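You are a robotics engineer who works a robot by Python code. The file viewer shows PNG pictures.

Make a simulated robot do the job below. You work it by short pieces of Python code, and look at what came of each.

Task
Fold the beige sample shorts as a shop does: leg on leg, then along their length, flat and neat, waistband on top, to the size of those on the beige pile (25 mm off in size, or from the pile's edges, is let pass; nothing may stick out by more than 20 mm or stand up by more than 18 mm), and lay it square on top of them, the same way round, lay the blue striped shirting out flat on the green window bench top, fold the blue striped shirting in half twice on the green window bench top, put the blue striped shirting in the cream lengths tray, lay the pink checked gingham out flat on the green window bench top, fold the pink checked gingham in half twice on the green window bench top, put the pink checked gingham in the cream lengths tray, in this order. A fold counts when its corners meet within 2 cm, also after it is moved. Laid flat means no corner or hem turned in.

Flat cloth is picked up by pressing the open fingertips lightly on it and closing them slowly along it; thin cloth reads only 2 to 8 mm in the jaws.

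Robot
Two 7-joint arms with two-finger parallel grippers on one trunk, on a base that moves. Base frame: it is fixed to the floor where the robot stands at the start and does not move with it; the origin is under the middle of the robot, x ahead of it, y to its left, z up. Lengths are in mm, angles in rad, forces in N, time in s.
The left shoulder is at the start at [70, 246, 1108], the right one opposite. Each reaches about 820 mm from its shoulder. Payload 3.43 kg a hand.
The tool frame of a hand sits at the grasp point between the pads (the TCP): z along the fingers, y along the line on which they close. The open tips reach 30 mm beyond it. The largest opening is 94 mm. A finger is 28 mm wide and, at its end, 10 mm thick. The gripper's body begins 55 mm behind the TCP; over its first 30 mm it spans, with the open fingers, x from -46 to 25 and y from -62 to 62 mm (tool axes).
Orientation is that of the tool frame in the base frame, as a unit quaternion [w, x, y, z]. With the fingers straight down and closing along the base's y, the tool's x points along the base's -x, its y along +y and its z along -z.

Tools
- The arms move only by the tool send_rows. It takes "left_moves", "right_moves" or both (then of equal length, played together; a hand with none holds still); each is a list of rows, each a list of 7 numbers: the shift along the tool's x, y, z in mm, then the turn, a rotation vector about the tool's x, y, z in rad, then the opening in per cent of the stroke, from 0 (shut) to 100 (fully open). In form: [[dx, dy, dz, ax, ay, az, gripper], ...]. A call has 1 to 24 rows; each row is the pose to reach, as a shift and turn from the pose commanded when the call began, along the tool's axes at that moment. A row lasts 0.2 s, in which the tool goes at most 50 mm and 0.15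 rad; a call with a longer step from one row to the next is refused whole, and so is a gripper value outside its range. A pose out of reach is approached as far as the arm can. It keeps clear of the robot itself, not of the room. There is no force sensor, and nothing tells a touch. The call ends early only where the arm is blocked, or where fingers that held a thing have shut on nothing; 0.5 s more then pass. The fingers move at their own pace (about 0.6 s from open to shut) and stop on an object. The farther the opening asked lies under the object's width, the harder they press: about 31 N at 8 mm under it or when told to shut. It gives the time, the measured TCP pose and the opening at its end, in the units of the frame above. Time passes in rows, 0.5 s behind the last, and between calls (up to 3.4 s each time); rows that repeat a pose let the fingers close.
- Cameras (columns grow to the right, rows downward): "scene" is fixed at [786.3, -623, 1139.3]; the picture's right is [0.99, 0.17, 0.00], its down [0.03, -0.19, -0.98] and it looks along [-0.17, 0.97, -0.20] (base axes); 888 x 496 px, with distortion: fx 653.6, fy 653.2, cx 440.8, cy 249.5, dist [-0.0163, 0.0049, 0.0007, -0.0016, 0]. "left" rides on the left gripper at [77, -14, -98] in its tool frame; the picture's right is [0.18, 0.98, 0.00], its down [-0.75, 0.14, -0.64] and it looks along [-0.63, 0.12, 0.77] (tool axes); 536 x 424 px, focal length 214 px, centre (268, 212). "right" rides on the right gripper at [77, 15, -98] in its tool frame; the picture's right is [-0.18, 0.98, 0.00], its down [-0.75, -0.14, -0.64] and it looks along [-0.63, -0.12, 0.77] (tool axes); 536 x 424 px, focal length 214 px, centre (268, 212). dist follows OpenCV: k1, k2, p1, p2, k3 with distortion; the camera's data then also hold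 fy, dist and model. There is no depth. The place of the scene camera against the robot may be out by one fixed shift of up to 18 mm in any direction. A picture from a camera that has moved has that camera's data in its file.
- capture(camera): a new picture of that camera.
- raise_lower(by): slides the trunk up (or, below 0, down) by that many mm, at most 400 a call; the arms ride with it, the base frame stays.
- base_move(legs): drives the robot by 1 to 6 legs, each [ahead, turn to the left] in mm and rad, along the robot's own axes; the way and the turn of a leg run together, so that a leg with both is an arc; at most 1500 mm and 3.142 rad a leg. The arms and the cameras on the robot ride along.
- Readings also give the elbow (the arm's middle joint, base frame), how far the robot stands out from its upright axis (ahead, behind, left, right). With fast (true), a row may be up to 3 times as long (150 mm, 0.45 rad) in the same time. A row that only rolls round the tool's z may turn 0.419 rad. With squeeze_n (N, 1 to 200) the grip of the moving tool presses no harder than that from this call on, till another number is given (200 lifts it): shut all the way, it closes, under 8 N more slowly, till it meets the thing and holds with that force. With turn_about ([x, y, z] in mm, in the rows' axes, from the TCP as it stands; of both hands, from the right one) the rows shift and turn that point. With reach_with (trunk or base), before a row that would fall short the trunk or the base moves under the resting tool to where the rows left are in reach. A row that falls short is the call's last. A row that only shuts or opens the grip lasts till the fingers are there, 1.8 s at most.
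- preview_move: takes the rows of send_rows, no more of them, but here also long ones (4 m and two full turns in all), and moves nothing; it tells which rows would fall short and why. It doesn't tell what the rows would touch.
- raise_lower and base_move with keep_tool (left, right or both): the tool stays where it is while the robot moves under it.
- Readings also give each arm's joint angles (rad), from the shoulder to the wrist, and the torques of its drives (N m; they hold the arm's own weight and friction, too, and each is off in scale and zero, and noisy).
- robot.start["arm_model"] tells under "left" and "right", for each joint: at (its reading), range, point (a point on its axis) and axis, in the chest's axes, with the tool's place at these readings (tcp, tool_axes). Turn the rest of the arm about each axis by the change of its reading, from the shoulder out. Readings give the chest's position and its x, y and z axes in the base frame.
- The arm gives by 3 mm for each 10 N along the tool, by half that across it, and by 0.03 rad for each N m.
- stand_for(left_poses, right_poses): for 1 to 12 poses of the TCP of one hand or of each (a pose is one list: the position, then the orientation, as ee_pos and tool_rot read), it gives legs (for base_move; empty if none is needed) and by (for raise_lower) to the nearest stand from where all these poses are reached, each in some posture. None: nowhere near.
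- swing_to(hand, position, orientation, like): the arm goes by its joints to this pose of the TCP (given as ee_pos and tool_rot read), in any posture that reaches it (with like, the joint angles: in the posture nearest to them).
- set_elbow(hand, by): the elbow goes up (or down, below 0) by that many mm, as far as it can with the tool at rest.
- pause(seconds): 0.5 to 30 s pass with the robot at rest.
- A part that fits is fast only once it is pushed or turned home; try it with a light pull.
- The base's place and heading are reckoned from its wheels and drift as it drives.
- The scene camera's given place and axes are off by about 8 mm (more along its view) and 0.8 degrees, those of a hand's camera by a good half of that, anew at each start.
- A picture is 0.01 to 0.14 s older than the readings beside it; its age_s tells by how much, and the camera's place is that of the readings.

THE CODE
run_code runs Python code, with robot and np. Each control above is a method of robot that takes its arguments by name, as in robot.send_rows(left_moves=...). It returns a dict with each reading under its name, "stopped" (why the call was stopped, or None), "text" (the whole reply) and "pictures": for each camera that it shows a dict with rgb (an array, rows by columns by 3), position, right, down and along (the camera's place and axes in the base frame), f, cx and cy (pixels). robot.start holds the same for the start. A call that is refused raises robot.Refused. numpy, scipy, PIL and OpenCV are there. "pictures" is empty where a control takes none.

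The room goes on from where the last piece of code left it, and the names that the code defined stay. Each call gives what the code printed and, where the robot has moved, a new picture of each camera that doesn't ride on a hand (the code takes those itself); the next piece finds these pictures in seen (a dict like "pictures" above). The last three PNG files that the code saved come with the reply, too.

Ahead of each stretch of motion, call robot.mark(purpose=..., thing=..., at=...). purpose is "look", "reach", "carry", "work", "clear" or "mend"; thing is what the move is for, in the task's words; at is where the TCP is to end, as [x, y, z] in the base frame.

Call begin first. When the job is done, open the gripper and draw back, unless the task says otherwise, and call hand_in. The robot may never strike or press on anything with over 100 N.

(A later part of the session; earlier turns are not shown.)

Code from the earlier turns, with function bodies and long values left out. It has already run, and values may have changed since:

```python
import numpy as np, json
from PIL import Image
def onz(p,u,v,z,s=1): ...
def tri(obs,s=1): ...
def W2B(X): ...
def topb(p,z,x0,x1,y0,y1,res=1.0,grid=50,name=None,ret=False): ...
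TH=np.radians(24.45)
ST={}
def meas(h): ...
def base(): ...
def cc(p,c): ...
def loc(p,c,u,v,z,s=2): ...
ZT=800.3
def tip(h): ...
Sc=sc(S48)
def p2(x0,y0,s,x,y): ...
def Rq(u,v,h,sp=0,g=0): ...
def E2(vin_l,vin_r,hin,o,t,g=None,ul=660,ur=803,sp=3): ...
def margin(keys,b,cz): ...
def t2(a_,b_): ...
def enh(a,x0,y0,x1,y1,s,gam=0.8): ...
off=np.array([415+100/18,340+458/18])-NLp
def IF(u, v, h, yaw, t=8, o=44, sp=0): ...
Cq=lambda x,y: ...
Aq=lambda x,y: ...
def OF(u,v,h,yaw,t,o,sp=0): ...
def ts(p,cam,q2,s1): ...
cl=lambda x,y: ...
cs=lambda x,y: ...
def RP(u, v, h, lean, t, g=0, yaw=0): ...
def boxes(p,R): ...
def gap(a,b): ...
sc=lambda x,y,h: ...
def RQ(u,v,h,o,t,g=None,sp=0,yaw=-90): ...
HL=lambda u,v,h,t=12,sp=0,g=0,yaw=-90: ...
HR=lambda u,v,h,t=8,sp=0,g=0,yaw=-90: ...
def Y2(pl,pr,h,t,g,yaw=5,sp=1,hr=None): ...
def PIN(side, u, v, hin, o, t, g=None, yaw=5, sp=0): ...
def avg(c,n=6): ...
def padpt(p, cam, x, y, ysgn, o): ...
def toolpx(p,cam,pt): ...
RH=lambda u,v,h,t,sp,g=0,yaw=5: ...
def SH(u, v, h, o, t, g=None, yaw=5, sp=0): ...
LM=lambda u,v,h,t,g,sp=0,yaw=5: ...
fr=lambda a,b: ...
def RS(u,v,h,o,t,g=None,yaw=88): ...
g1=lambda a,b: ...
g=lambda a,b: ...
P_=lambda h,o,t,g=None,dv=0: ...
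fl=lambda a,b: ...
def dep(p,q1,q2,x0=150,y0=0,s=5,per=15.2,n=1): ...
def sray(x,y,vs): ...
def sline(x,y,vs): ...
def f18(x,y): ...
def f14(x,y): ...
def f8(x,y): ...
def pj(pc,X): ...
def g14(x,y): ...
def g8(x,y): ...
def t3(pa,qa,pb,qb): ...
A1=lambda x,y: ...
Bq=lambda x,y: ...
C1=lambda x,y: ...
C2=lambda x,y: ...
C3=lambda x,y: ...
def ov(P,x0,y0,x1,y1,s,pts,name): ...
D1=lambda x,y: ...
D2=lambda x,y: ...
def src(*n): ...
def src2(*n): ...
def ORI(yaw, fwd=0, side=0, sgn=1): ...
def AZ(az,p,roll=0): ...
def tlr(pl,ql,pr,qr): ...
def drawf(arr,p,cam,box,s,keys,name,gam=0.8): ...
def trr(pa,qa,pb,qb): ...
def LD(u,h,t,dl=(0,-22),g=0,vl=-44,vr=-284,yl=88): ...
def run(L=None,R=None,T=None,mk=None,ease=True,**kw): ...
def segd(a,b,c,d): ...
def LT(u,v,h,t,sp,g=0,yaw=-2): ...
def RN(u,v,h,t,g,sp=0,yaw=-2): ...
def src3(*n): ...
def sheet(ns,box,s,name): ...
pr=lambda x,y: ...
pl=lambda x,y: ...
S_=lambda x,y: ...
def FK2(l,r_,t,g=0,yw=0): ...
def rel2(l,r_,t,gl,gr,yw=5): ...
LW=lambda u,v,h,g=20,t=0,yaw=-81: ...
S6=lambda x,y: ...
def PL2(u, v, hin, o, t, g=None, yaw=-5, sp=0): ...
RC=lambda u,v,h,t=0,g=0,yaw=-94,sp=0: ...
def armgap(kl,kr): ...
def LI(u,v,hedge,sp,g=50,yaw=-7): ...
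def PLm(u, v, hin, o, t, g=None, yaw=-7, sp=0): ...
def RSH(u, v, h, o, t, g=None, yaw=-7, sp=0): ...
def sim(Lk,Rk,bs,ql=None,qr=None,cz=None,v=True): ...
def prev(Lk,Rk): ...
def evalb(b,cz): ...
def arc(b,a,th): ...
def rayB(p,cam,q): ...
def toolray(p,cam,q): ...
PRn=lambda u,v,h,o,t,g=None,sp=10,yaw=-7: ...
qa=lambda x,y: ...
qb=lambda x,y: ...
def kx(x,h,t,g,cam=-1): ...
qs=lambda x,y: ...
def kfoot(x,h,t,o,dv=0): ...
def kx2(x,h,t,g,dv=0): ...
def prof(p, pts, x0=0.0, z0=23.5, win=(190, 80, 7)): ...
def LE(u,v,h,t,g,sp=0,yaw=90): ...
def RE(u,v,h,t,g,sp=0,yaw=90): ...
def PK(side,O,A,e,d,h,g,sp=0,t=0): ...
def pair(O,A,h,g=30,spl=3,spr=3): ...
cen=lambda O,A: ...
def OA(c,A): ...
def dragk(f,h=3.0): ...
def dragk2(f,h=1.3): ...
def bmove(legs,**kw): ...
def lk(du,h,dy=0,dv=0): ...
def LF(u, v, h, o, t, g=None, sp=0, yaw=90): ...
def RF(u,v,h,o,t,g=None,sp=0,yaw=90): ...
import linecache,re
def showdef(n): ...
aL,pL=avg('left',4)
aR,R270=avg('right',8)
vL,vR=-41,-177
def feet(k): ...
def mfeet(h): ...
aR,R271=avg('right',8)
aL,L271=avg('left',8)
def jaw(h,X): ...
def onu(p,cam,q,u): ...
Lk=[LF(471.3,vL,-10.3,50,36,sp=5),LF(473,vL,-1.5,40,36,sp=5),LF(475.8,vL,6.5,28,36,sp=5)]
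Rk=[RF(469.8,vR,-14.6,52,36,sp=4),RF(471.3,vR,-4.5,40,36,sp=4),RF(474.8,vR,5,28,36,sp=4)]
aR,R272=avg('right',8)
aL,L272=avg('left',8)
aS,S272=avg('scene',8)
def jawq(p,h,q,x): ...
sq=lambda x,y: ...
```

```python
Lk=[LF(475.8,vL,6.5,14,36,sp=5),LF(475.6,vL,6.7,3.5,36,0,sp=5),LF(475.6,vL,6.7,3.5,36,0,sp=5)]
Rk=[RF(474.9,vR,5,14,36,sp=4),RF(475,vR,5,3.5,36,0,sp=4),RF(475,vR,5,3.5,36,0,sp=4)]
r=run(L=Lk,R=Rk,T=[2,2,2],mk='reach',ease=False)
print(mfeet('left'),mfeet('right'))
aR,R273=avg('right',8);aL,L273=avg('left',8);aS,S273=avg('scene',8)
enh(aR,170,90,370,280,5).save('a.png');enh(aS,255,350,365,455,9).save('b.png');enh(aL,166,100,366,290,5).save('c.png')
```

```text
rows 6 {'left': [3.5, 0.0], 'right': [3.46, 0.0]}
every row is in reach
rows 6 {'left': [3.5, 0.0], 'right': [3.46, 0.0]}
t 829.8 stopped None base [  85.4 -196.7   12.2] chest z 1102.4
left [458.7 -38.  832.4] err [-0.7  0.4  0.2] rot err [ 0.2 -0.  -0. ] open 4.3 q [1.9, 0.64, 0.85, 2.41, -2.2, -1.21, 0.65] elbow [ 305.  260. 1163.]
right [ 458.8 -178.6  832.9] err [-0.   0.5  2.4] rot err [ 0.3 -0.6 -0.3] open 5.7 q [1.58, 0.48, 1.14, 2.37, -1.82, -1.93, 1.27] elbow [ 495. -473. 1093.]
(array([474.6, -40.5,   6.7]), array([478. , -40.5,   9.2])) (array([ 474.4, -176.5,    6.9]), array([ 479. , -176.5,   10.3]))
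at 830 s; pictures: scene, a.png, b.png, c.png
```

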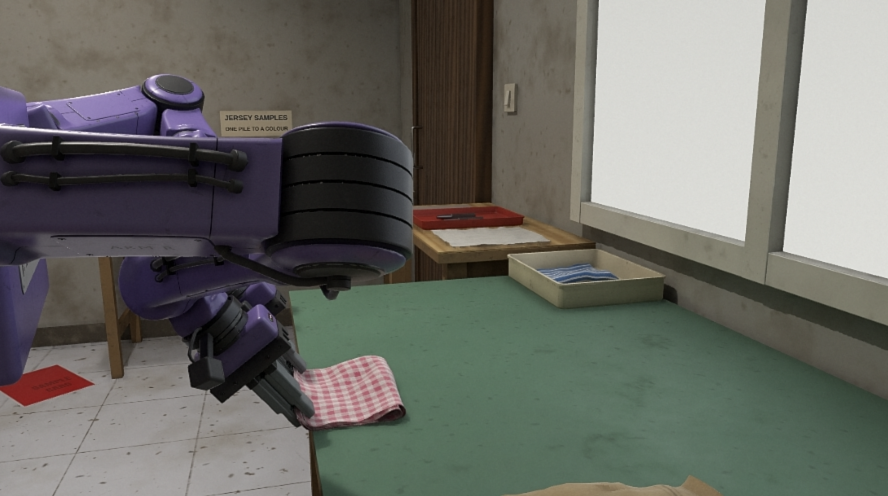

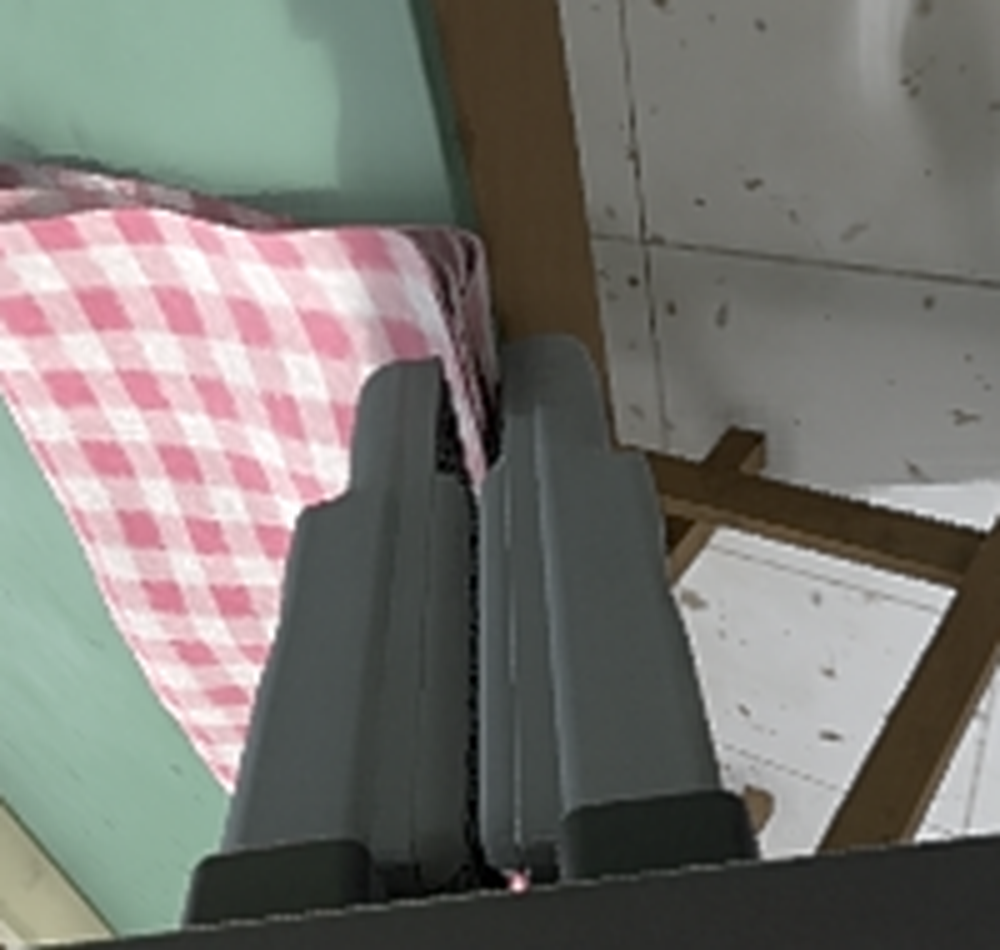

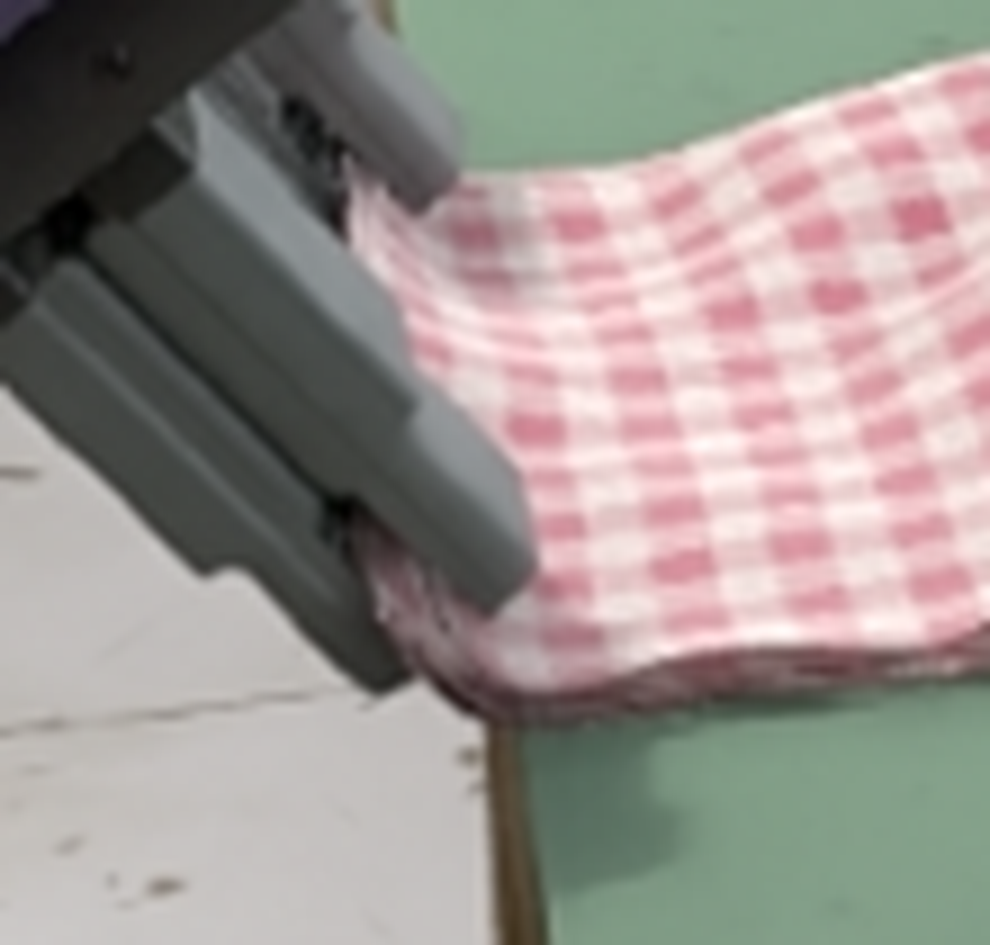

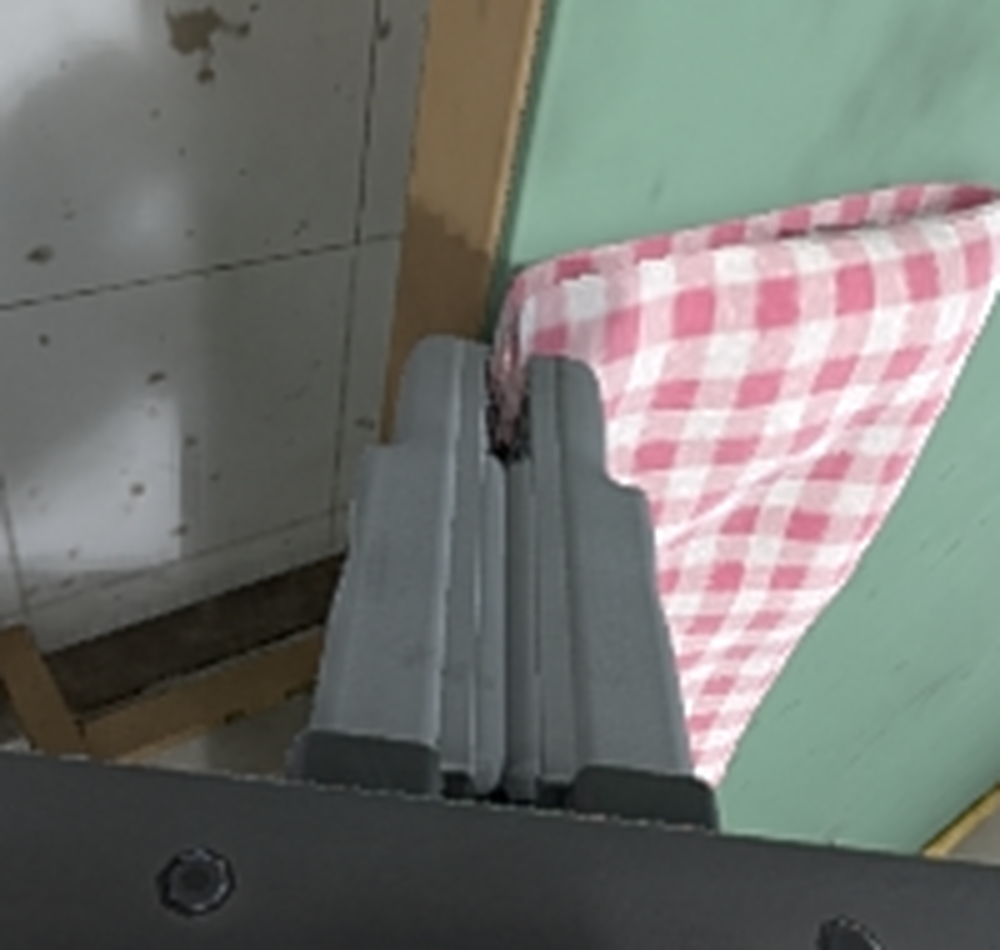

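```python
aR,R273=avg('right',24);aL,L273=avg('left',16);aS,S273=avg('scene',16)
enh(aR,238,128,283,198,14,0.7).save('a.png');enh(aS,285,395,325,435,22,0.7).save('b.png');enh(aL,248,138,288,200,14,0.7).save('c.png')
r=robot.preview_move(right_moves=[[0,0,0,0,0,0,0.]]);print({k:r.get(k) for k in('right_opening','left_opening','right_ee_pos')})
print(ST['right_joint torques'],ST['left_joint torques'])
```

```text
{'right_opening': None, 'left_opening': None, 'right_ee_pos': None}
[13.32, 0.02, 3.35, 2.47, 0.48, 0.39, -0.05] [11.78, -0.09, 5.05, 0.72, -0.22, -0.06, 0.01]
at 830 s; pictures: scene, a.png, b.png, c.png
```

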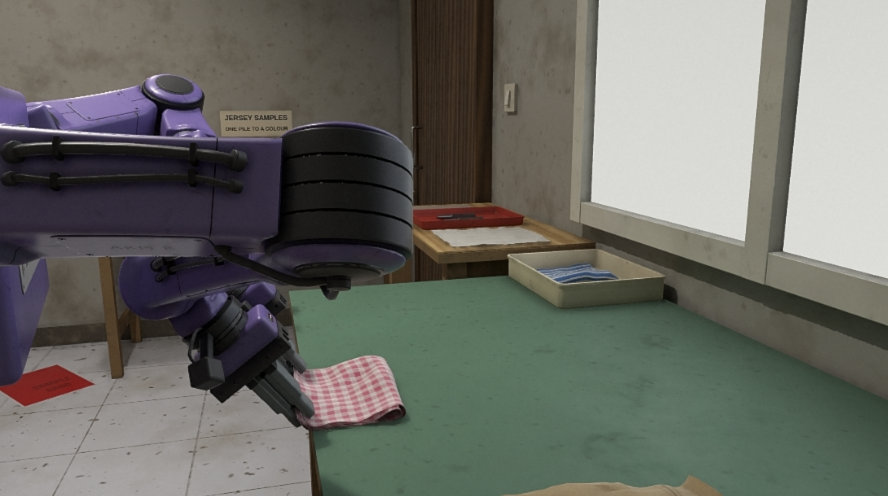

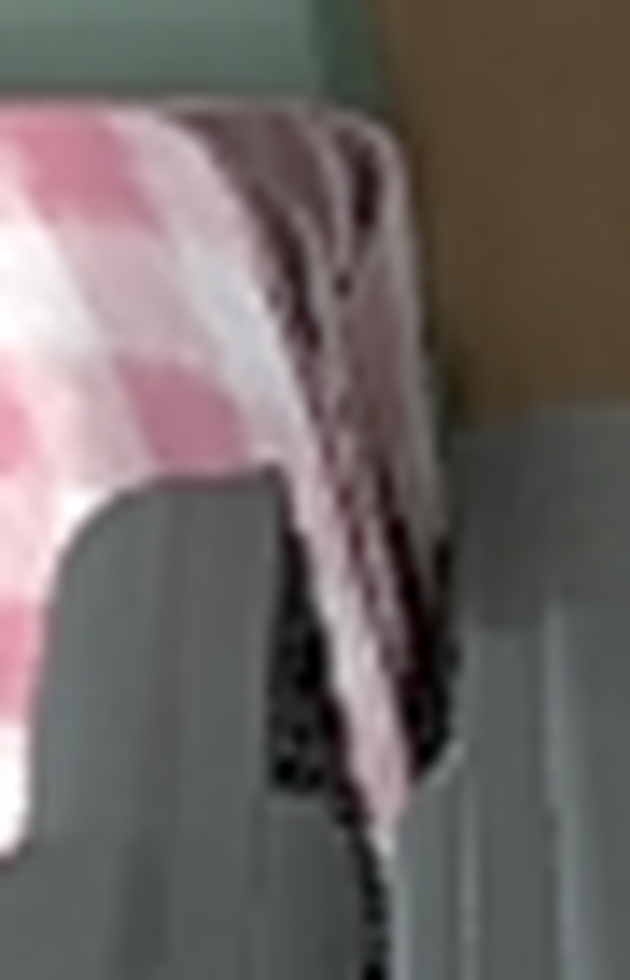

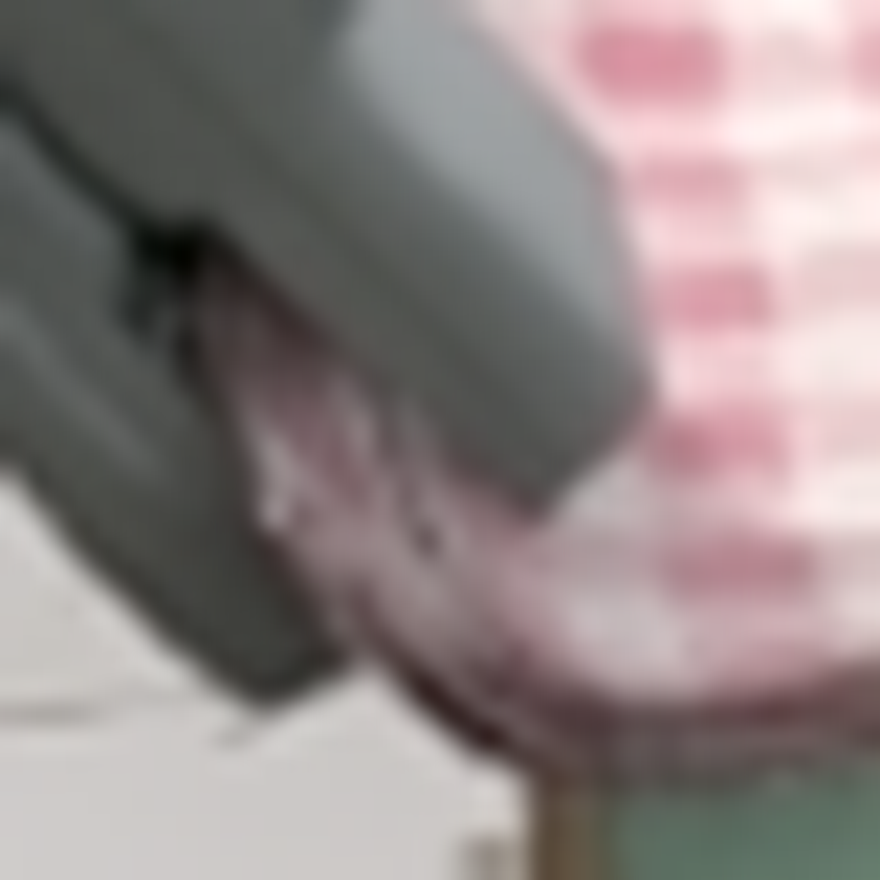

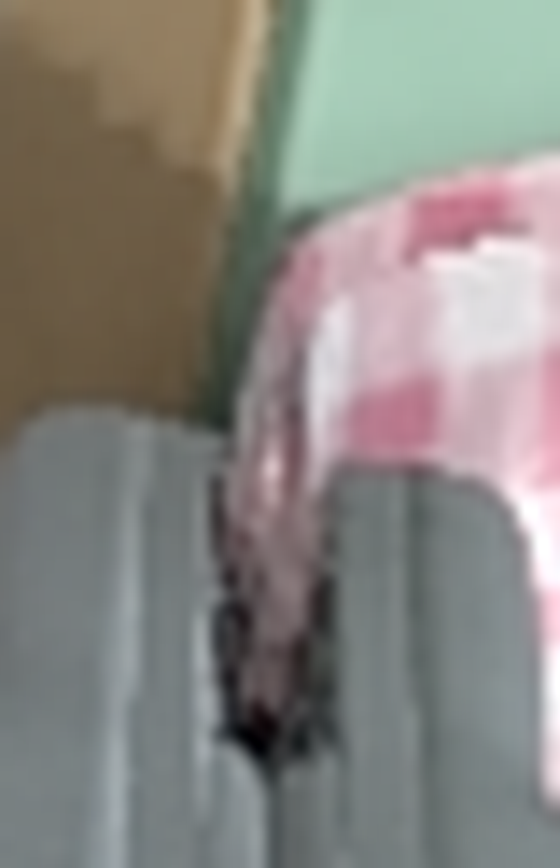

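```python
b=base().copy();print('now',b.round())
hist=[('533',-228,0),('508',-110,0),('493',50,0.24),('453',-45,0)]
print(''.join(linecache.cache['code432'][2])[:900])
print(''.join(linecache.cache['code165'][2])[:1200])
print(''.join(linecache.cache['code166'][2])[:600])
b=np.r_[W2B([0,0]),-np.degrees(TH)];print(b.round())
for nm,legs in[(6,[[0,-0.536],[140,0],[0,0.96]]),(20,[[240,0]]),(27,[[0,np.radians(-20)]]),(36,[[0,np.radians(42)]]),(41,[[0,np.radians(-22)]]),(47,[[0,np.radians(-54.5)],[50,0]]),(63,[[0,np.radians(88)]]),(66,[[0,np.radians(-34)]]),(166,[[105,0]]),(189,[[-42,.66]]),(194,[[-64,-.665]]),(219,[[-20,.07]]),(278,[[-33,.02]]),(337,[[168,-.16]]),(396,[[-105,.083]])]:
    for a,t in legs: b=arc(b,a,np.degrees(t))
    print(nm,b.round())
for z,nm in((60,'a'),(250,'b')):
    topb(cc(pL,'left'),z,-300,600,-650,250,1.0,100,nm)
```

```text
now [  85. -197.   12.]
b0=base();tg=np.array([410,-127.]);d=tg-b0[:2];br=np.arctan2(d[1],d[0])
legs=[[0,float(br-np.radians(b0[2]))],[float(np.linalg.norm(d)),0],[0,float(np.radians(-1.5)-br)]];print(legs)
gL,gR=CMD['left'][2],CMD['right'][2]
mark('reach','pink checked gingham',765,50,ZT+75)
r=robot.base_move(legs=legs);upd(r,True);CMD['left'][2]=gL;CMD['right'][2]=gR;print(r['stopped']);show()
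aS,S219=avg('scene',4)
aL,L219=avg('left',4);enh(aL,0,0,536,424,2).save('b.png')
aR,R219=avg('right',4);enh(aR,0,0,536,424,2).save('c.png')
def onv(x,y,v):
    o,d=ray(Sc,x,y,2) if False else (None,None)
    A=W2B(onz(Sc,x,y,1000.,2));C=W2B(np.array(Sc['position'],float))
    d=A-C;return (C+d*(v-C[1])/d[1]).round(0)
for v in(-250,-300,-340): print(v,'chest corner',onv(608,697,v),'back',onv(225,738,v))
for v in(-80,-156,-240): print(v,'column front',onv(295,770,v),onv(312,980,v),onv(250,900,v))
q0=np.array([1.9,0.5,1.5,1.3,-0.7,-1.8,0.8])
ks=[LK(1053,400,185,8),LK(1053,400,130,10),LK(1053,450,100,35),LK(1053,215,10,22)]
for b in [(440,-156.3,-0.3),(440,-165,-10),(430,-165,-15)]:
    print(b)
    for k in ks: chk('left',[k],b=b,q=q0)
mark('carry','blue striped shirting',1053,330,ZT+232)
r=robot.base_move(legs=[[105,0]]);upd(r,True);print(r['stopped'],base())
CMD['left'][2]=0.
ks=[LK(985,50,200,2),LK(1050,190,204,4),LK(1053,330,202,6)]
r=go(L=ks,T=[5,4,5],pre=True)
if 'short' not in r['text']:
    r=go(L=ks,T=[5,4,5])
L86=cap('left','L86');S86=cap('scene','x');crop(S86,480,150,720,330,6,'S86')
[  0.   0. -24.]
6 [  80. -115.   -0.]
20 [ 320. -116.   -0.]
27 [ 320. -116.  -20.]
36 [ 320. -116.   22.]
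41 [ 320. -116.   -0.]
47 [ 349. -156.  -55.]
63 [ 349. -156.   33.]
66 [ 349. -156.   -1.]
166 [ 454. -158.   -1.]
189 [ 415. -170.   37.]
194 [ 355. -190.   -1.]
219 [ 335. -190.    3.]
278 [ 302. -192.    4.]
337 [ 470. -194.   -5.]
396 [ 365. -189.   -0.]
at 830 s; pictures: a.png, b.png
```

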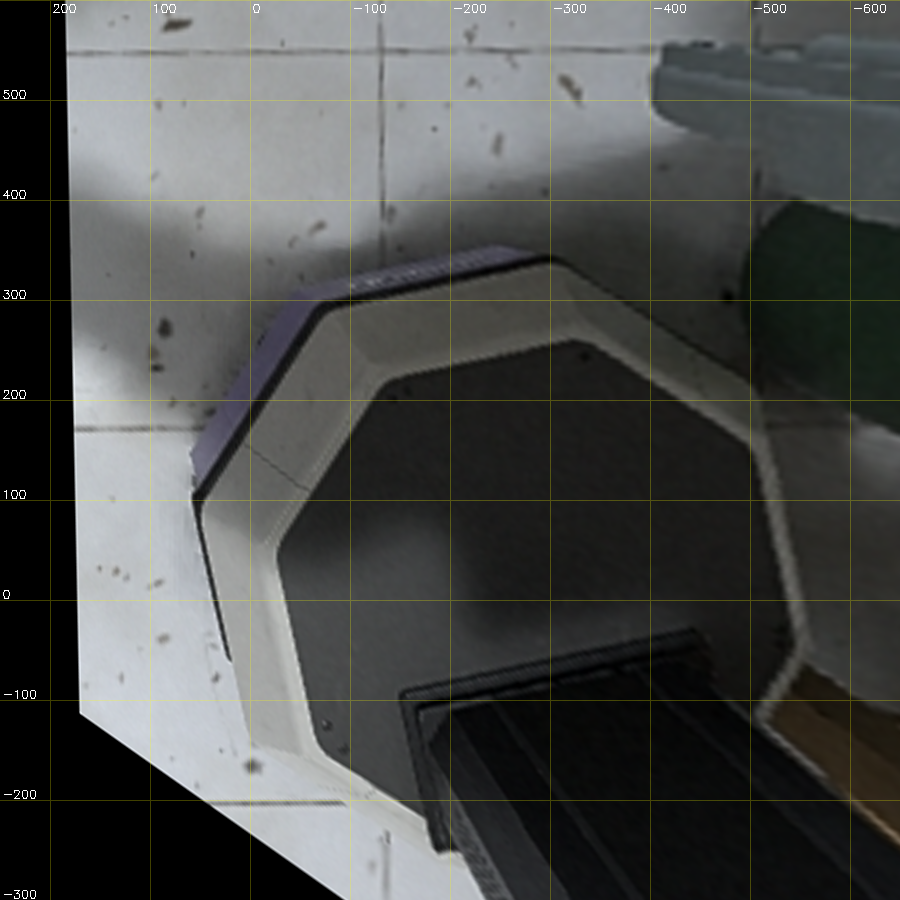

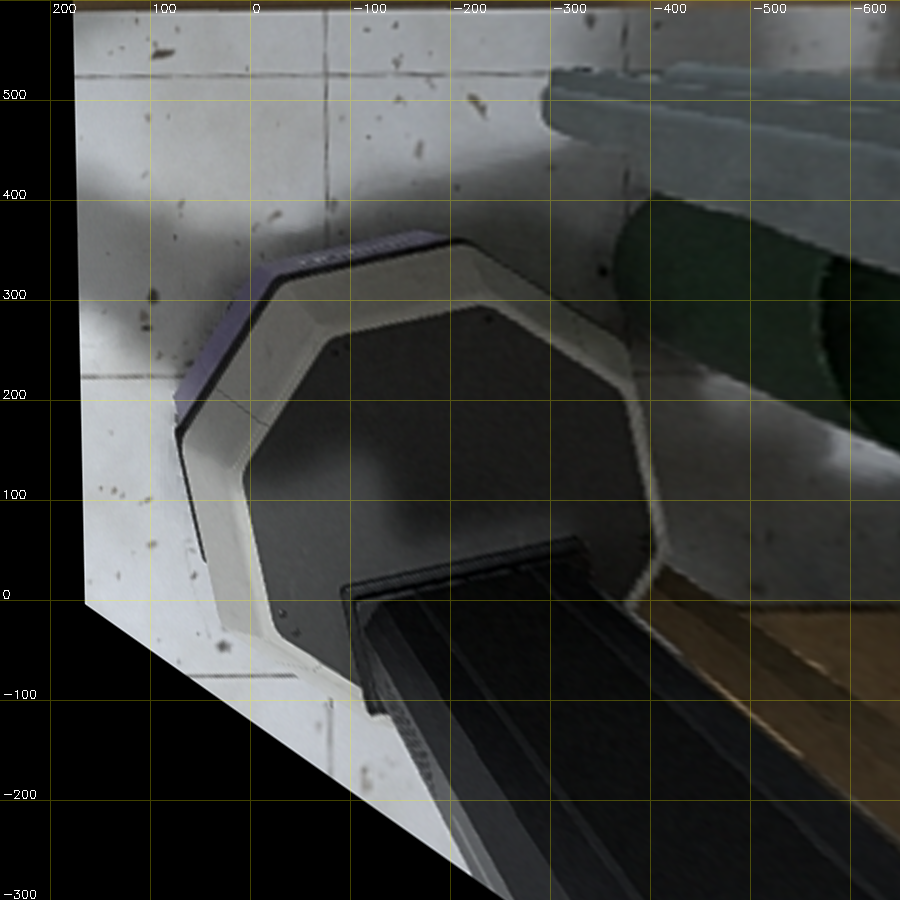

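```python
enh(aS,0,40,200,460,2,0.6).save('a.png')
def onvs(x,y,v):
    o=W2B(np.array(Sc['position'],float));A=W2B(onz(Sc,2*(x-off[0])+.5,2*(y-off[1])+.5,700. if y>130 else 1400.,2));d=A-o;X=o+d*(v-o[1])/d[1];X[2]-=ZT;return X.round()
for q in[(50,255),(48,290),(25,378),(10,385),(0,386)]: print(q,[onvs(*q,v).tolist() for v in(-320,-200,-80)])
names=[n for n in globals() if re.fullmatch(r'S\d+',n)];print(len(names))
for nm,f in(('S181','b.png'),('S219','c.png')):
    im=globals()[nm]['rgb'];Image.fromarray(im[:, :444]).resize((888,992),Image.LANCZOS).save(f)
```

```text
(50, 255) [[271.0, -320.0, 244.0], [234.0, -200.0, 221.0], [196.0, -80.0, 199.0]]
(48, 290) [[266.0, -320.0, 214.0], [228.0, -200.0, 186.0], [189.0, -80.0, 158.0]]
(25, 378) [[240.0, -320.0, 140.0], [196.0, -200.0, 96.0], [153.0, -80.0, 53.0]]
(10, 385) [[228.0, -320.0, 135.0], [182.0, -200.0, 90.0], [136.0, -80.0, 46.0]]
(0, 386) [[220.0, -320.0, 135.0], [173.0, -200.0, 90.0], [125.0, -80.0, 46.0]]
210
at 830 s; pictures: a.png, b.png, c.png
```

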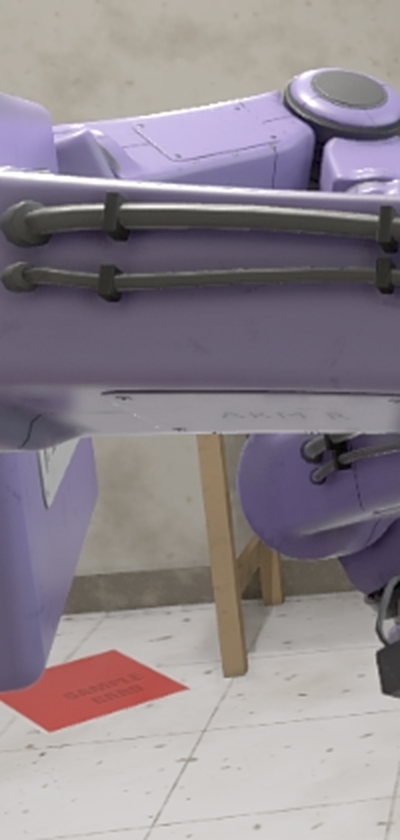

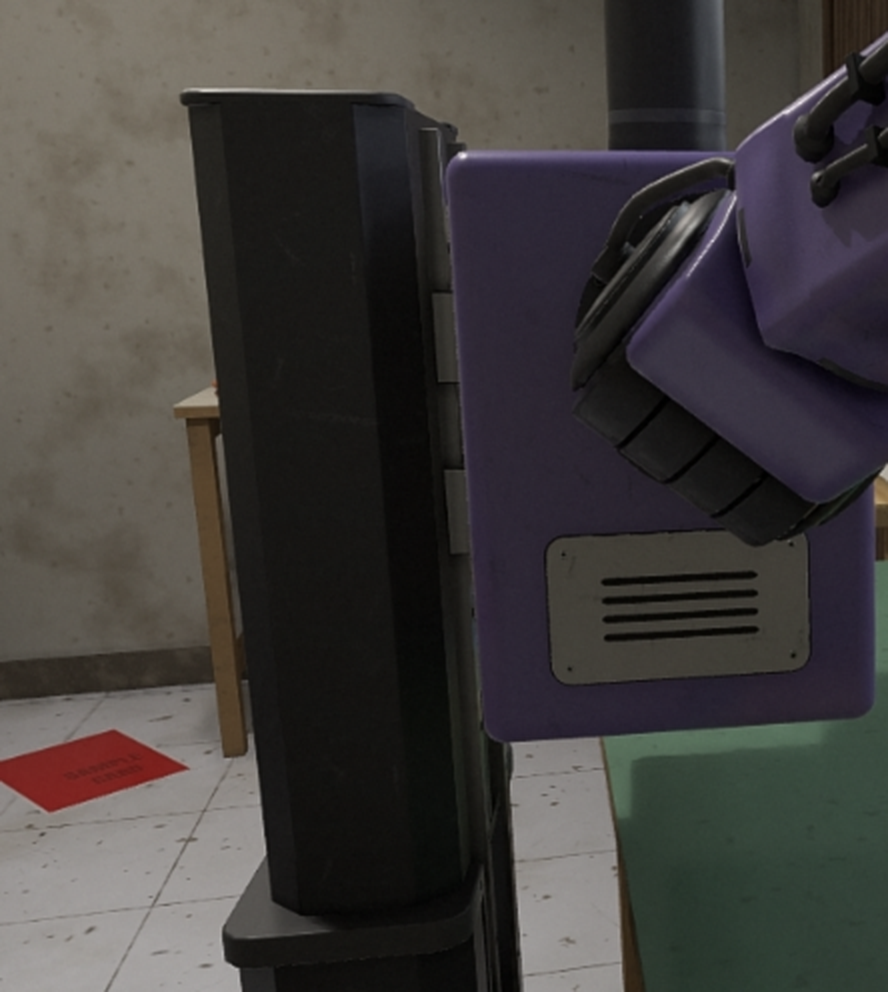

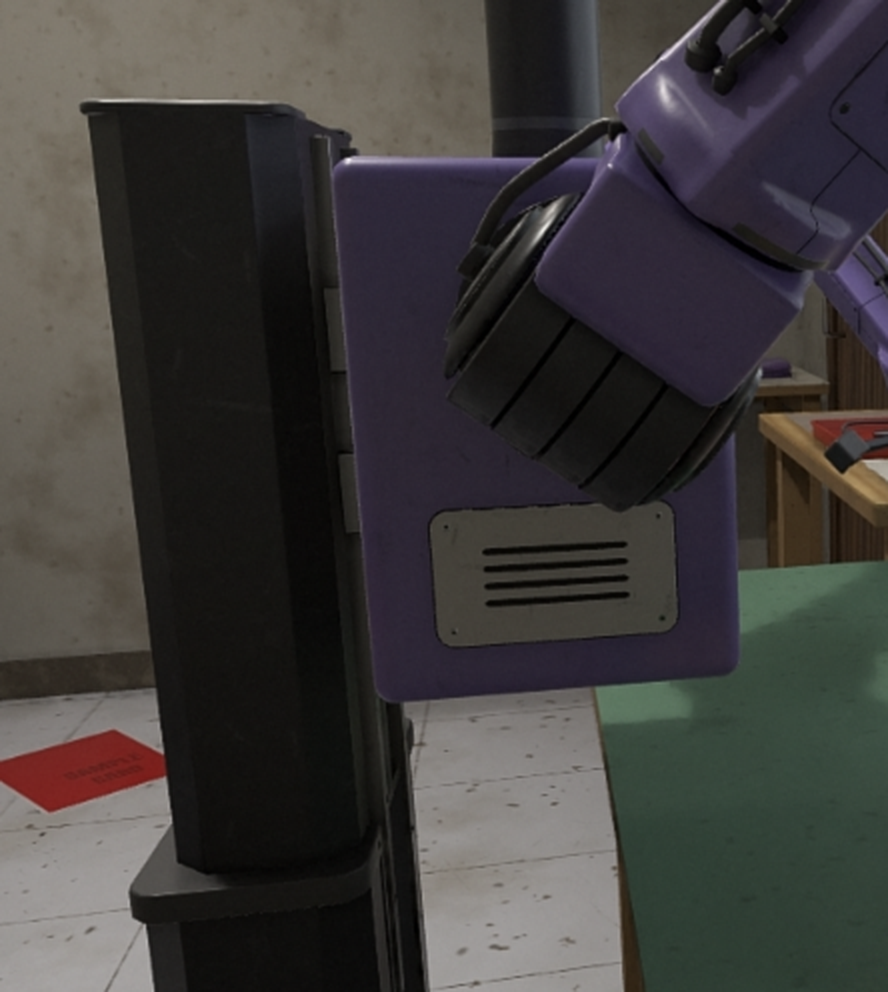

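```python
Lk=[LE(480,vL,26,36,0,5),LE(494,vL,58,33,0,5)]
Rk=[RE(480,vR,25,36,0,4),RE(494,vR,57,33,0,4)]
r=run(L=Lk,R=Rk,T=[2,3],mk='carry')
print(tip('left'),tip('right'))
aR,R274=avg('right',16);aL,L274=avg('left',12);aS,S274=avg('scene',12)
enh(aR,205,110,305,210,10,0.7).save('a.png');enh(aS,285,315,425,440,7,0.7).save('b.png');enh(aL,225,110,325,210,10,0.7).save('c.png')
```

```text
rows 5 {'left': [14.19, 0.024], 'right': [14.114, 0.024]}
every row is in reach
rows 5 {'left': [14.19, 0.024], 'right': [14.114, 0.024]}
t 831.2 stopped None base [  85.4 -196.7   12.2] chest z 1102.4
left [477.3 -37.1 882.9] err [-0.5  1.3 -0.5] rot err [-0.  -0.2 -0.1] open 3.5 q [2.06, 0.67, 0.92, 2.39, -1.91, -1.13, 0.45] elbow [ 287.  263. 1200.]
right [ 477.7 -179.2  883. ] err [-0.  -0.1  0.6] rot err [ 0.2  0.1 -0.2] open 3.5 q [1.67, 0.57, 1.28, 2.38, -1.63, -1.88, 1.1] elbow [ 489. -498. 1120.]
[493.6 -39.7  57.6] [ 493.9 -177.    57.6]
at 831 s; pictures: scene, a.png, b.png, c.png
```

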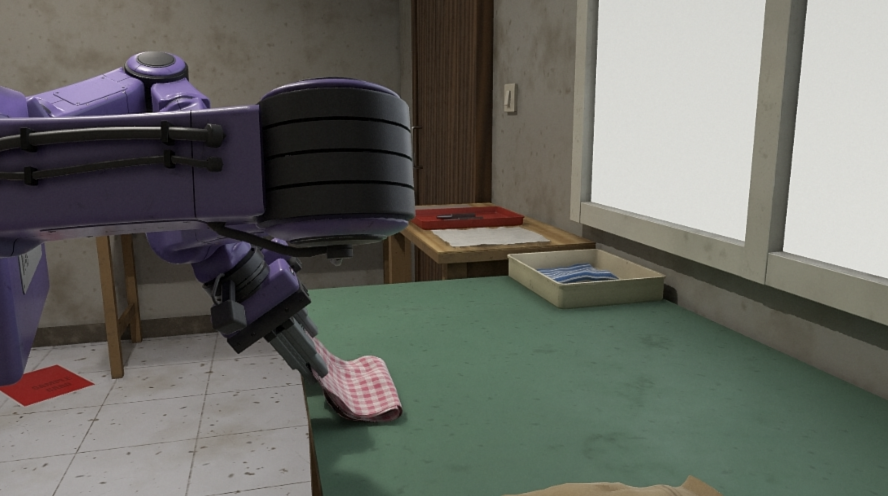

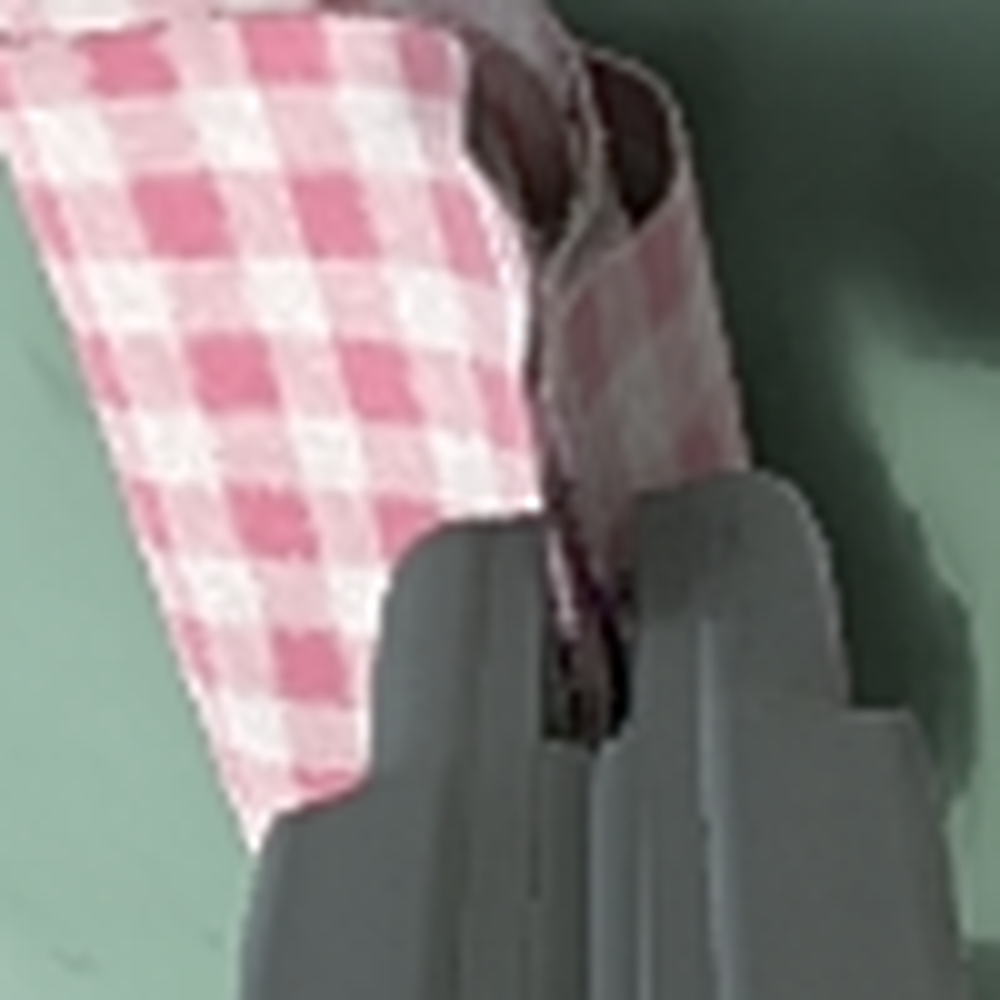

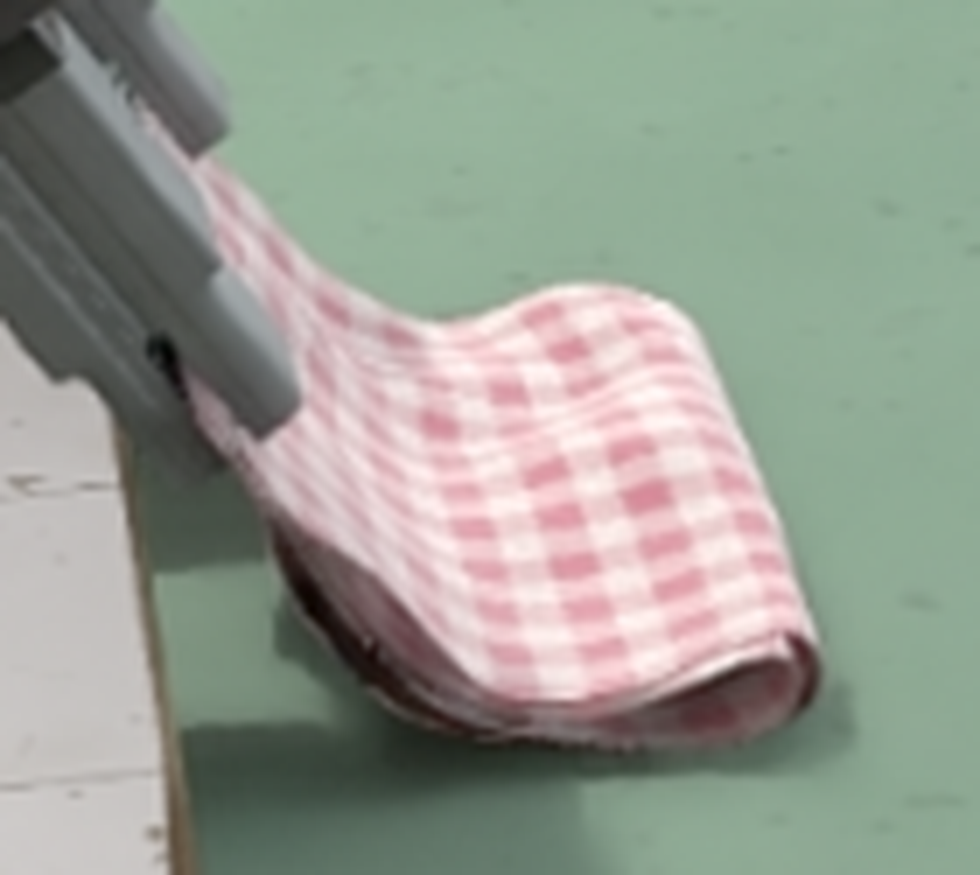

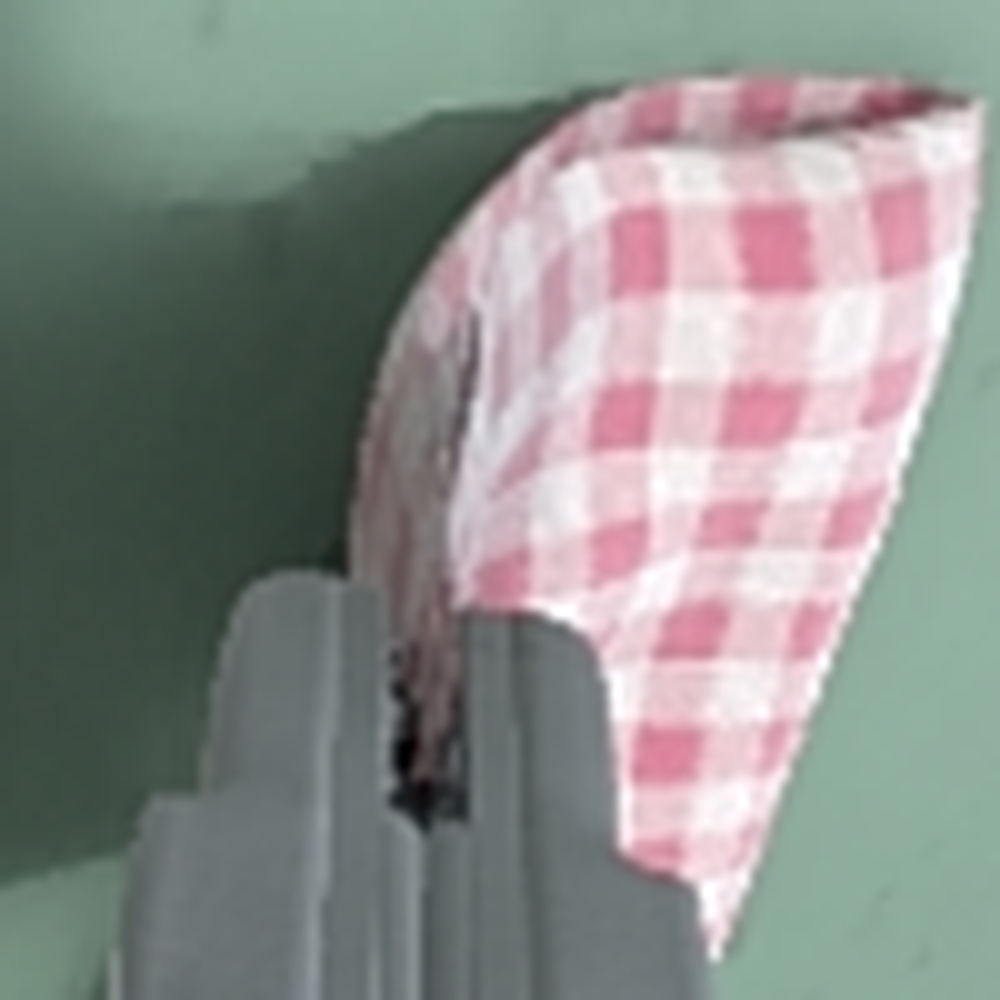

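```python
Lk=[LE(528,vL,105,22,0,5),LE(556,vL+1,150,12,0,5),LE(572,vL+12,205,5,0,5)]
Rk=[RE(528,vR,104,22,0,4),RE(556,vR+1,149,12,0,4),RE(572,vR+12,204,5,0,4)]
sim(Lk,Rk,[base()]*3)
r=run(L=Lk,R=Rk,T=[3,3,3],mk='carry')
print(tip('left'),tip('right'))
aR,R275=avg('right',12);aL,L275=avg('left',12);aS,S275=avg('scene',12)
enh(aR,170,20,350,210,5,0.7).save('a.png');enh(aS,320,215,470,385,6,0.7).save('b.png');enh(aL,186,20,366,210,5,0.7).save('c.png')
```

```text
b [  85. -197.   12.] gap 54 arm 170 L [ 2.08  0.65  1.1   2.14 -1.34 -1.2   0.04] 0 R [ 1.71  0.68  1.46  2.22 -1.33 -1.81  0.76] 0
b [  85. -197.   12.] gap 54 arm 170 L [ 2.07  0.56  1.2   1.86 -0.92 -1.41 -0.17] 0 R [ 1.75  0.67  1.57  2.01 -1.02 -1.86  0.56] 0
b [  85. -197.   12.] gap 54 arm 170 L [ 2.11  0.5   1.25  1.63 -0.61 -1.65 -0.25] 0 R [ 1.84  0.59  1.61  1.78 -0.74 -1.98  0.5 ] 0
rows 9 {'left': [23.179, 0.07], 'right': [23.181, 0.07]}
every row is in reach
rows 9 {'left': [23.179, 0.07], 'right': [23.181, 0.07]}
t 833.6 stopped None base [  85.4 -196.7   12.2] chest z 1103.2
left [ 569.2  -25.6 1034.9] err [-0.1  0.8 -0.2] rot err [-0.1  0.1 -0. ] open 3.5 q [2.2, 0.48, 1.14, 1.64, -0.56, -1.57, -0.32] elbow [ 301.  212. 1252.]
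right [ 569.2 -168.3 1034.2] err [-0.2 -1.2  0.1] rot err [ 0.3  0.1 -0.2] open 3.5 q [1.87, 0.6, 1.58, 1.79, -0.73, -1.94, 0.48] elbow [ 477. -507. 1178.]
[571.8 -28.3 204.8] [ 571.8 -166.1  204.1]
at 837 s; pictures: scene, a.png, b.png, c.png
```

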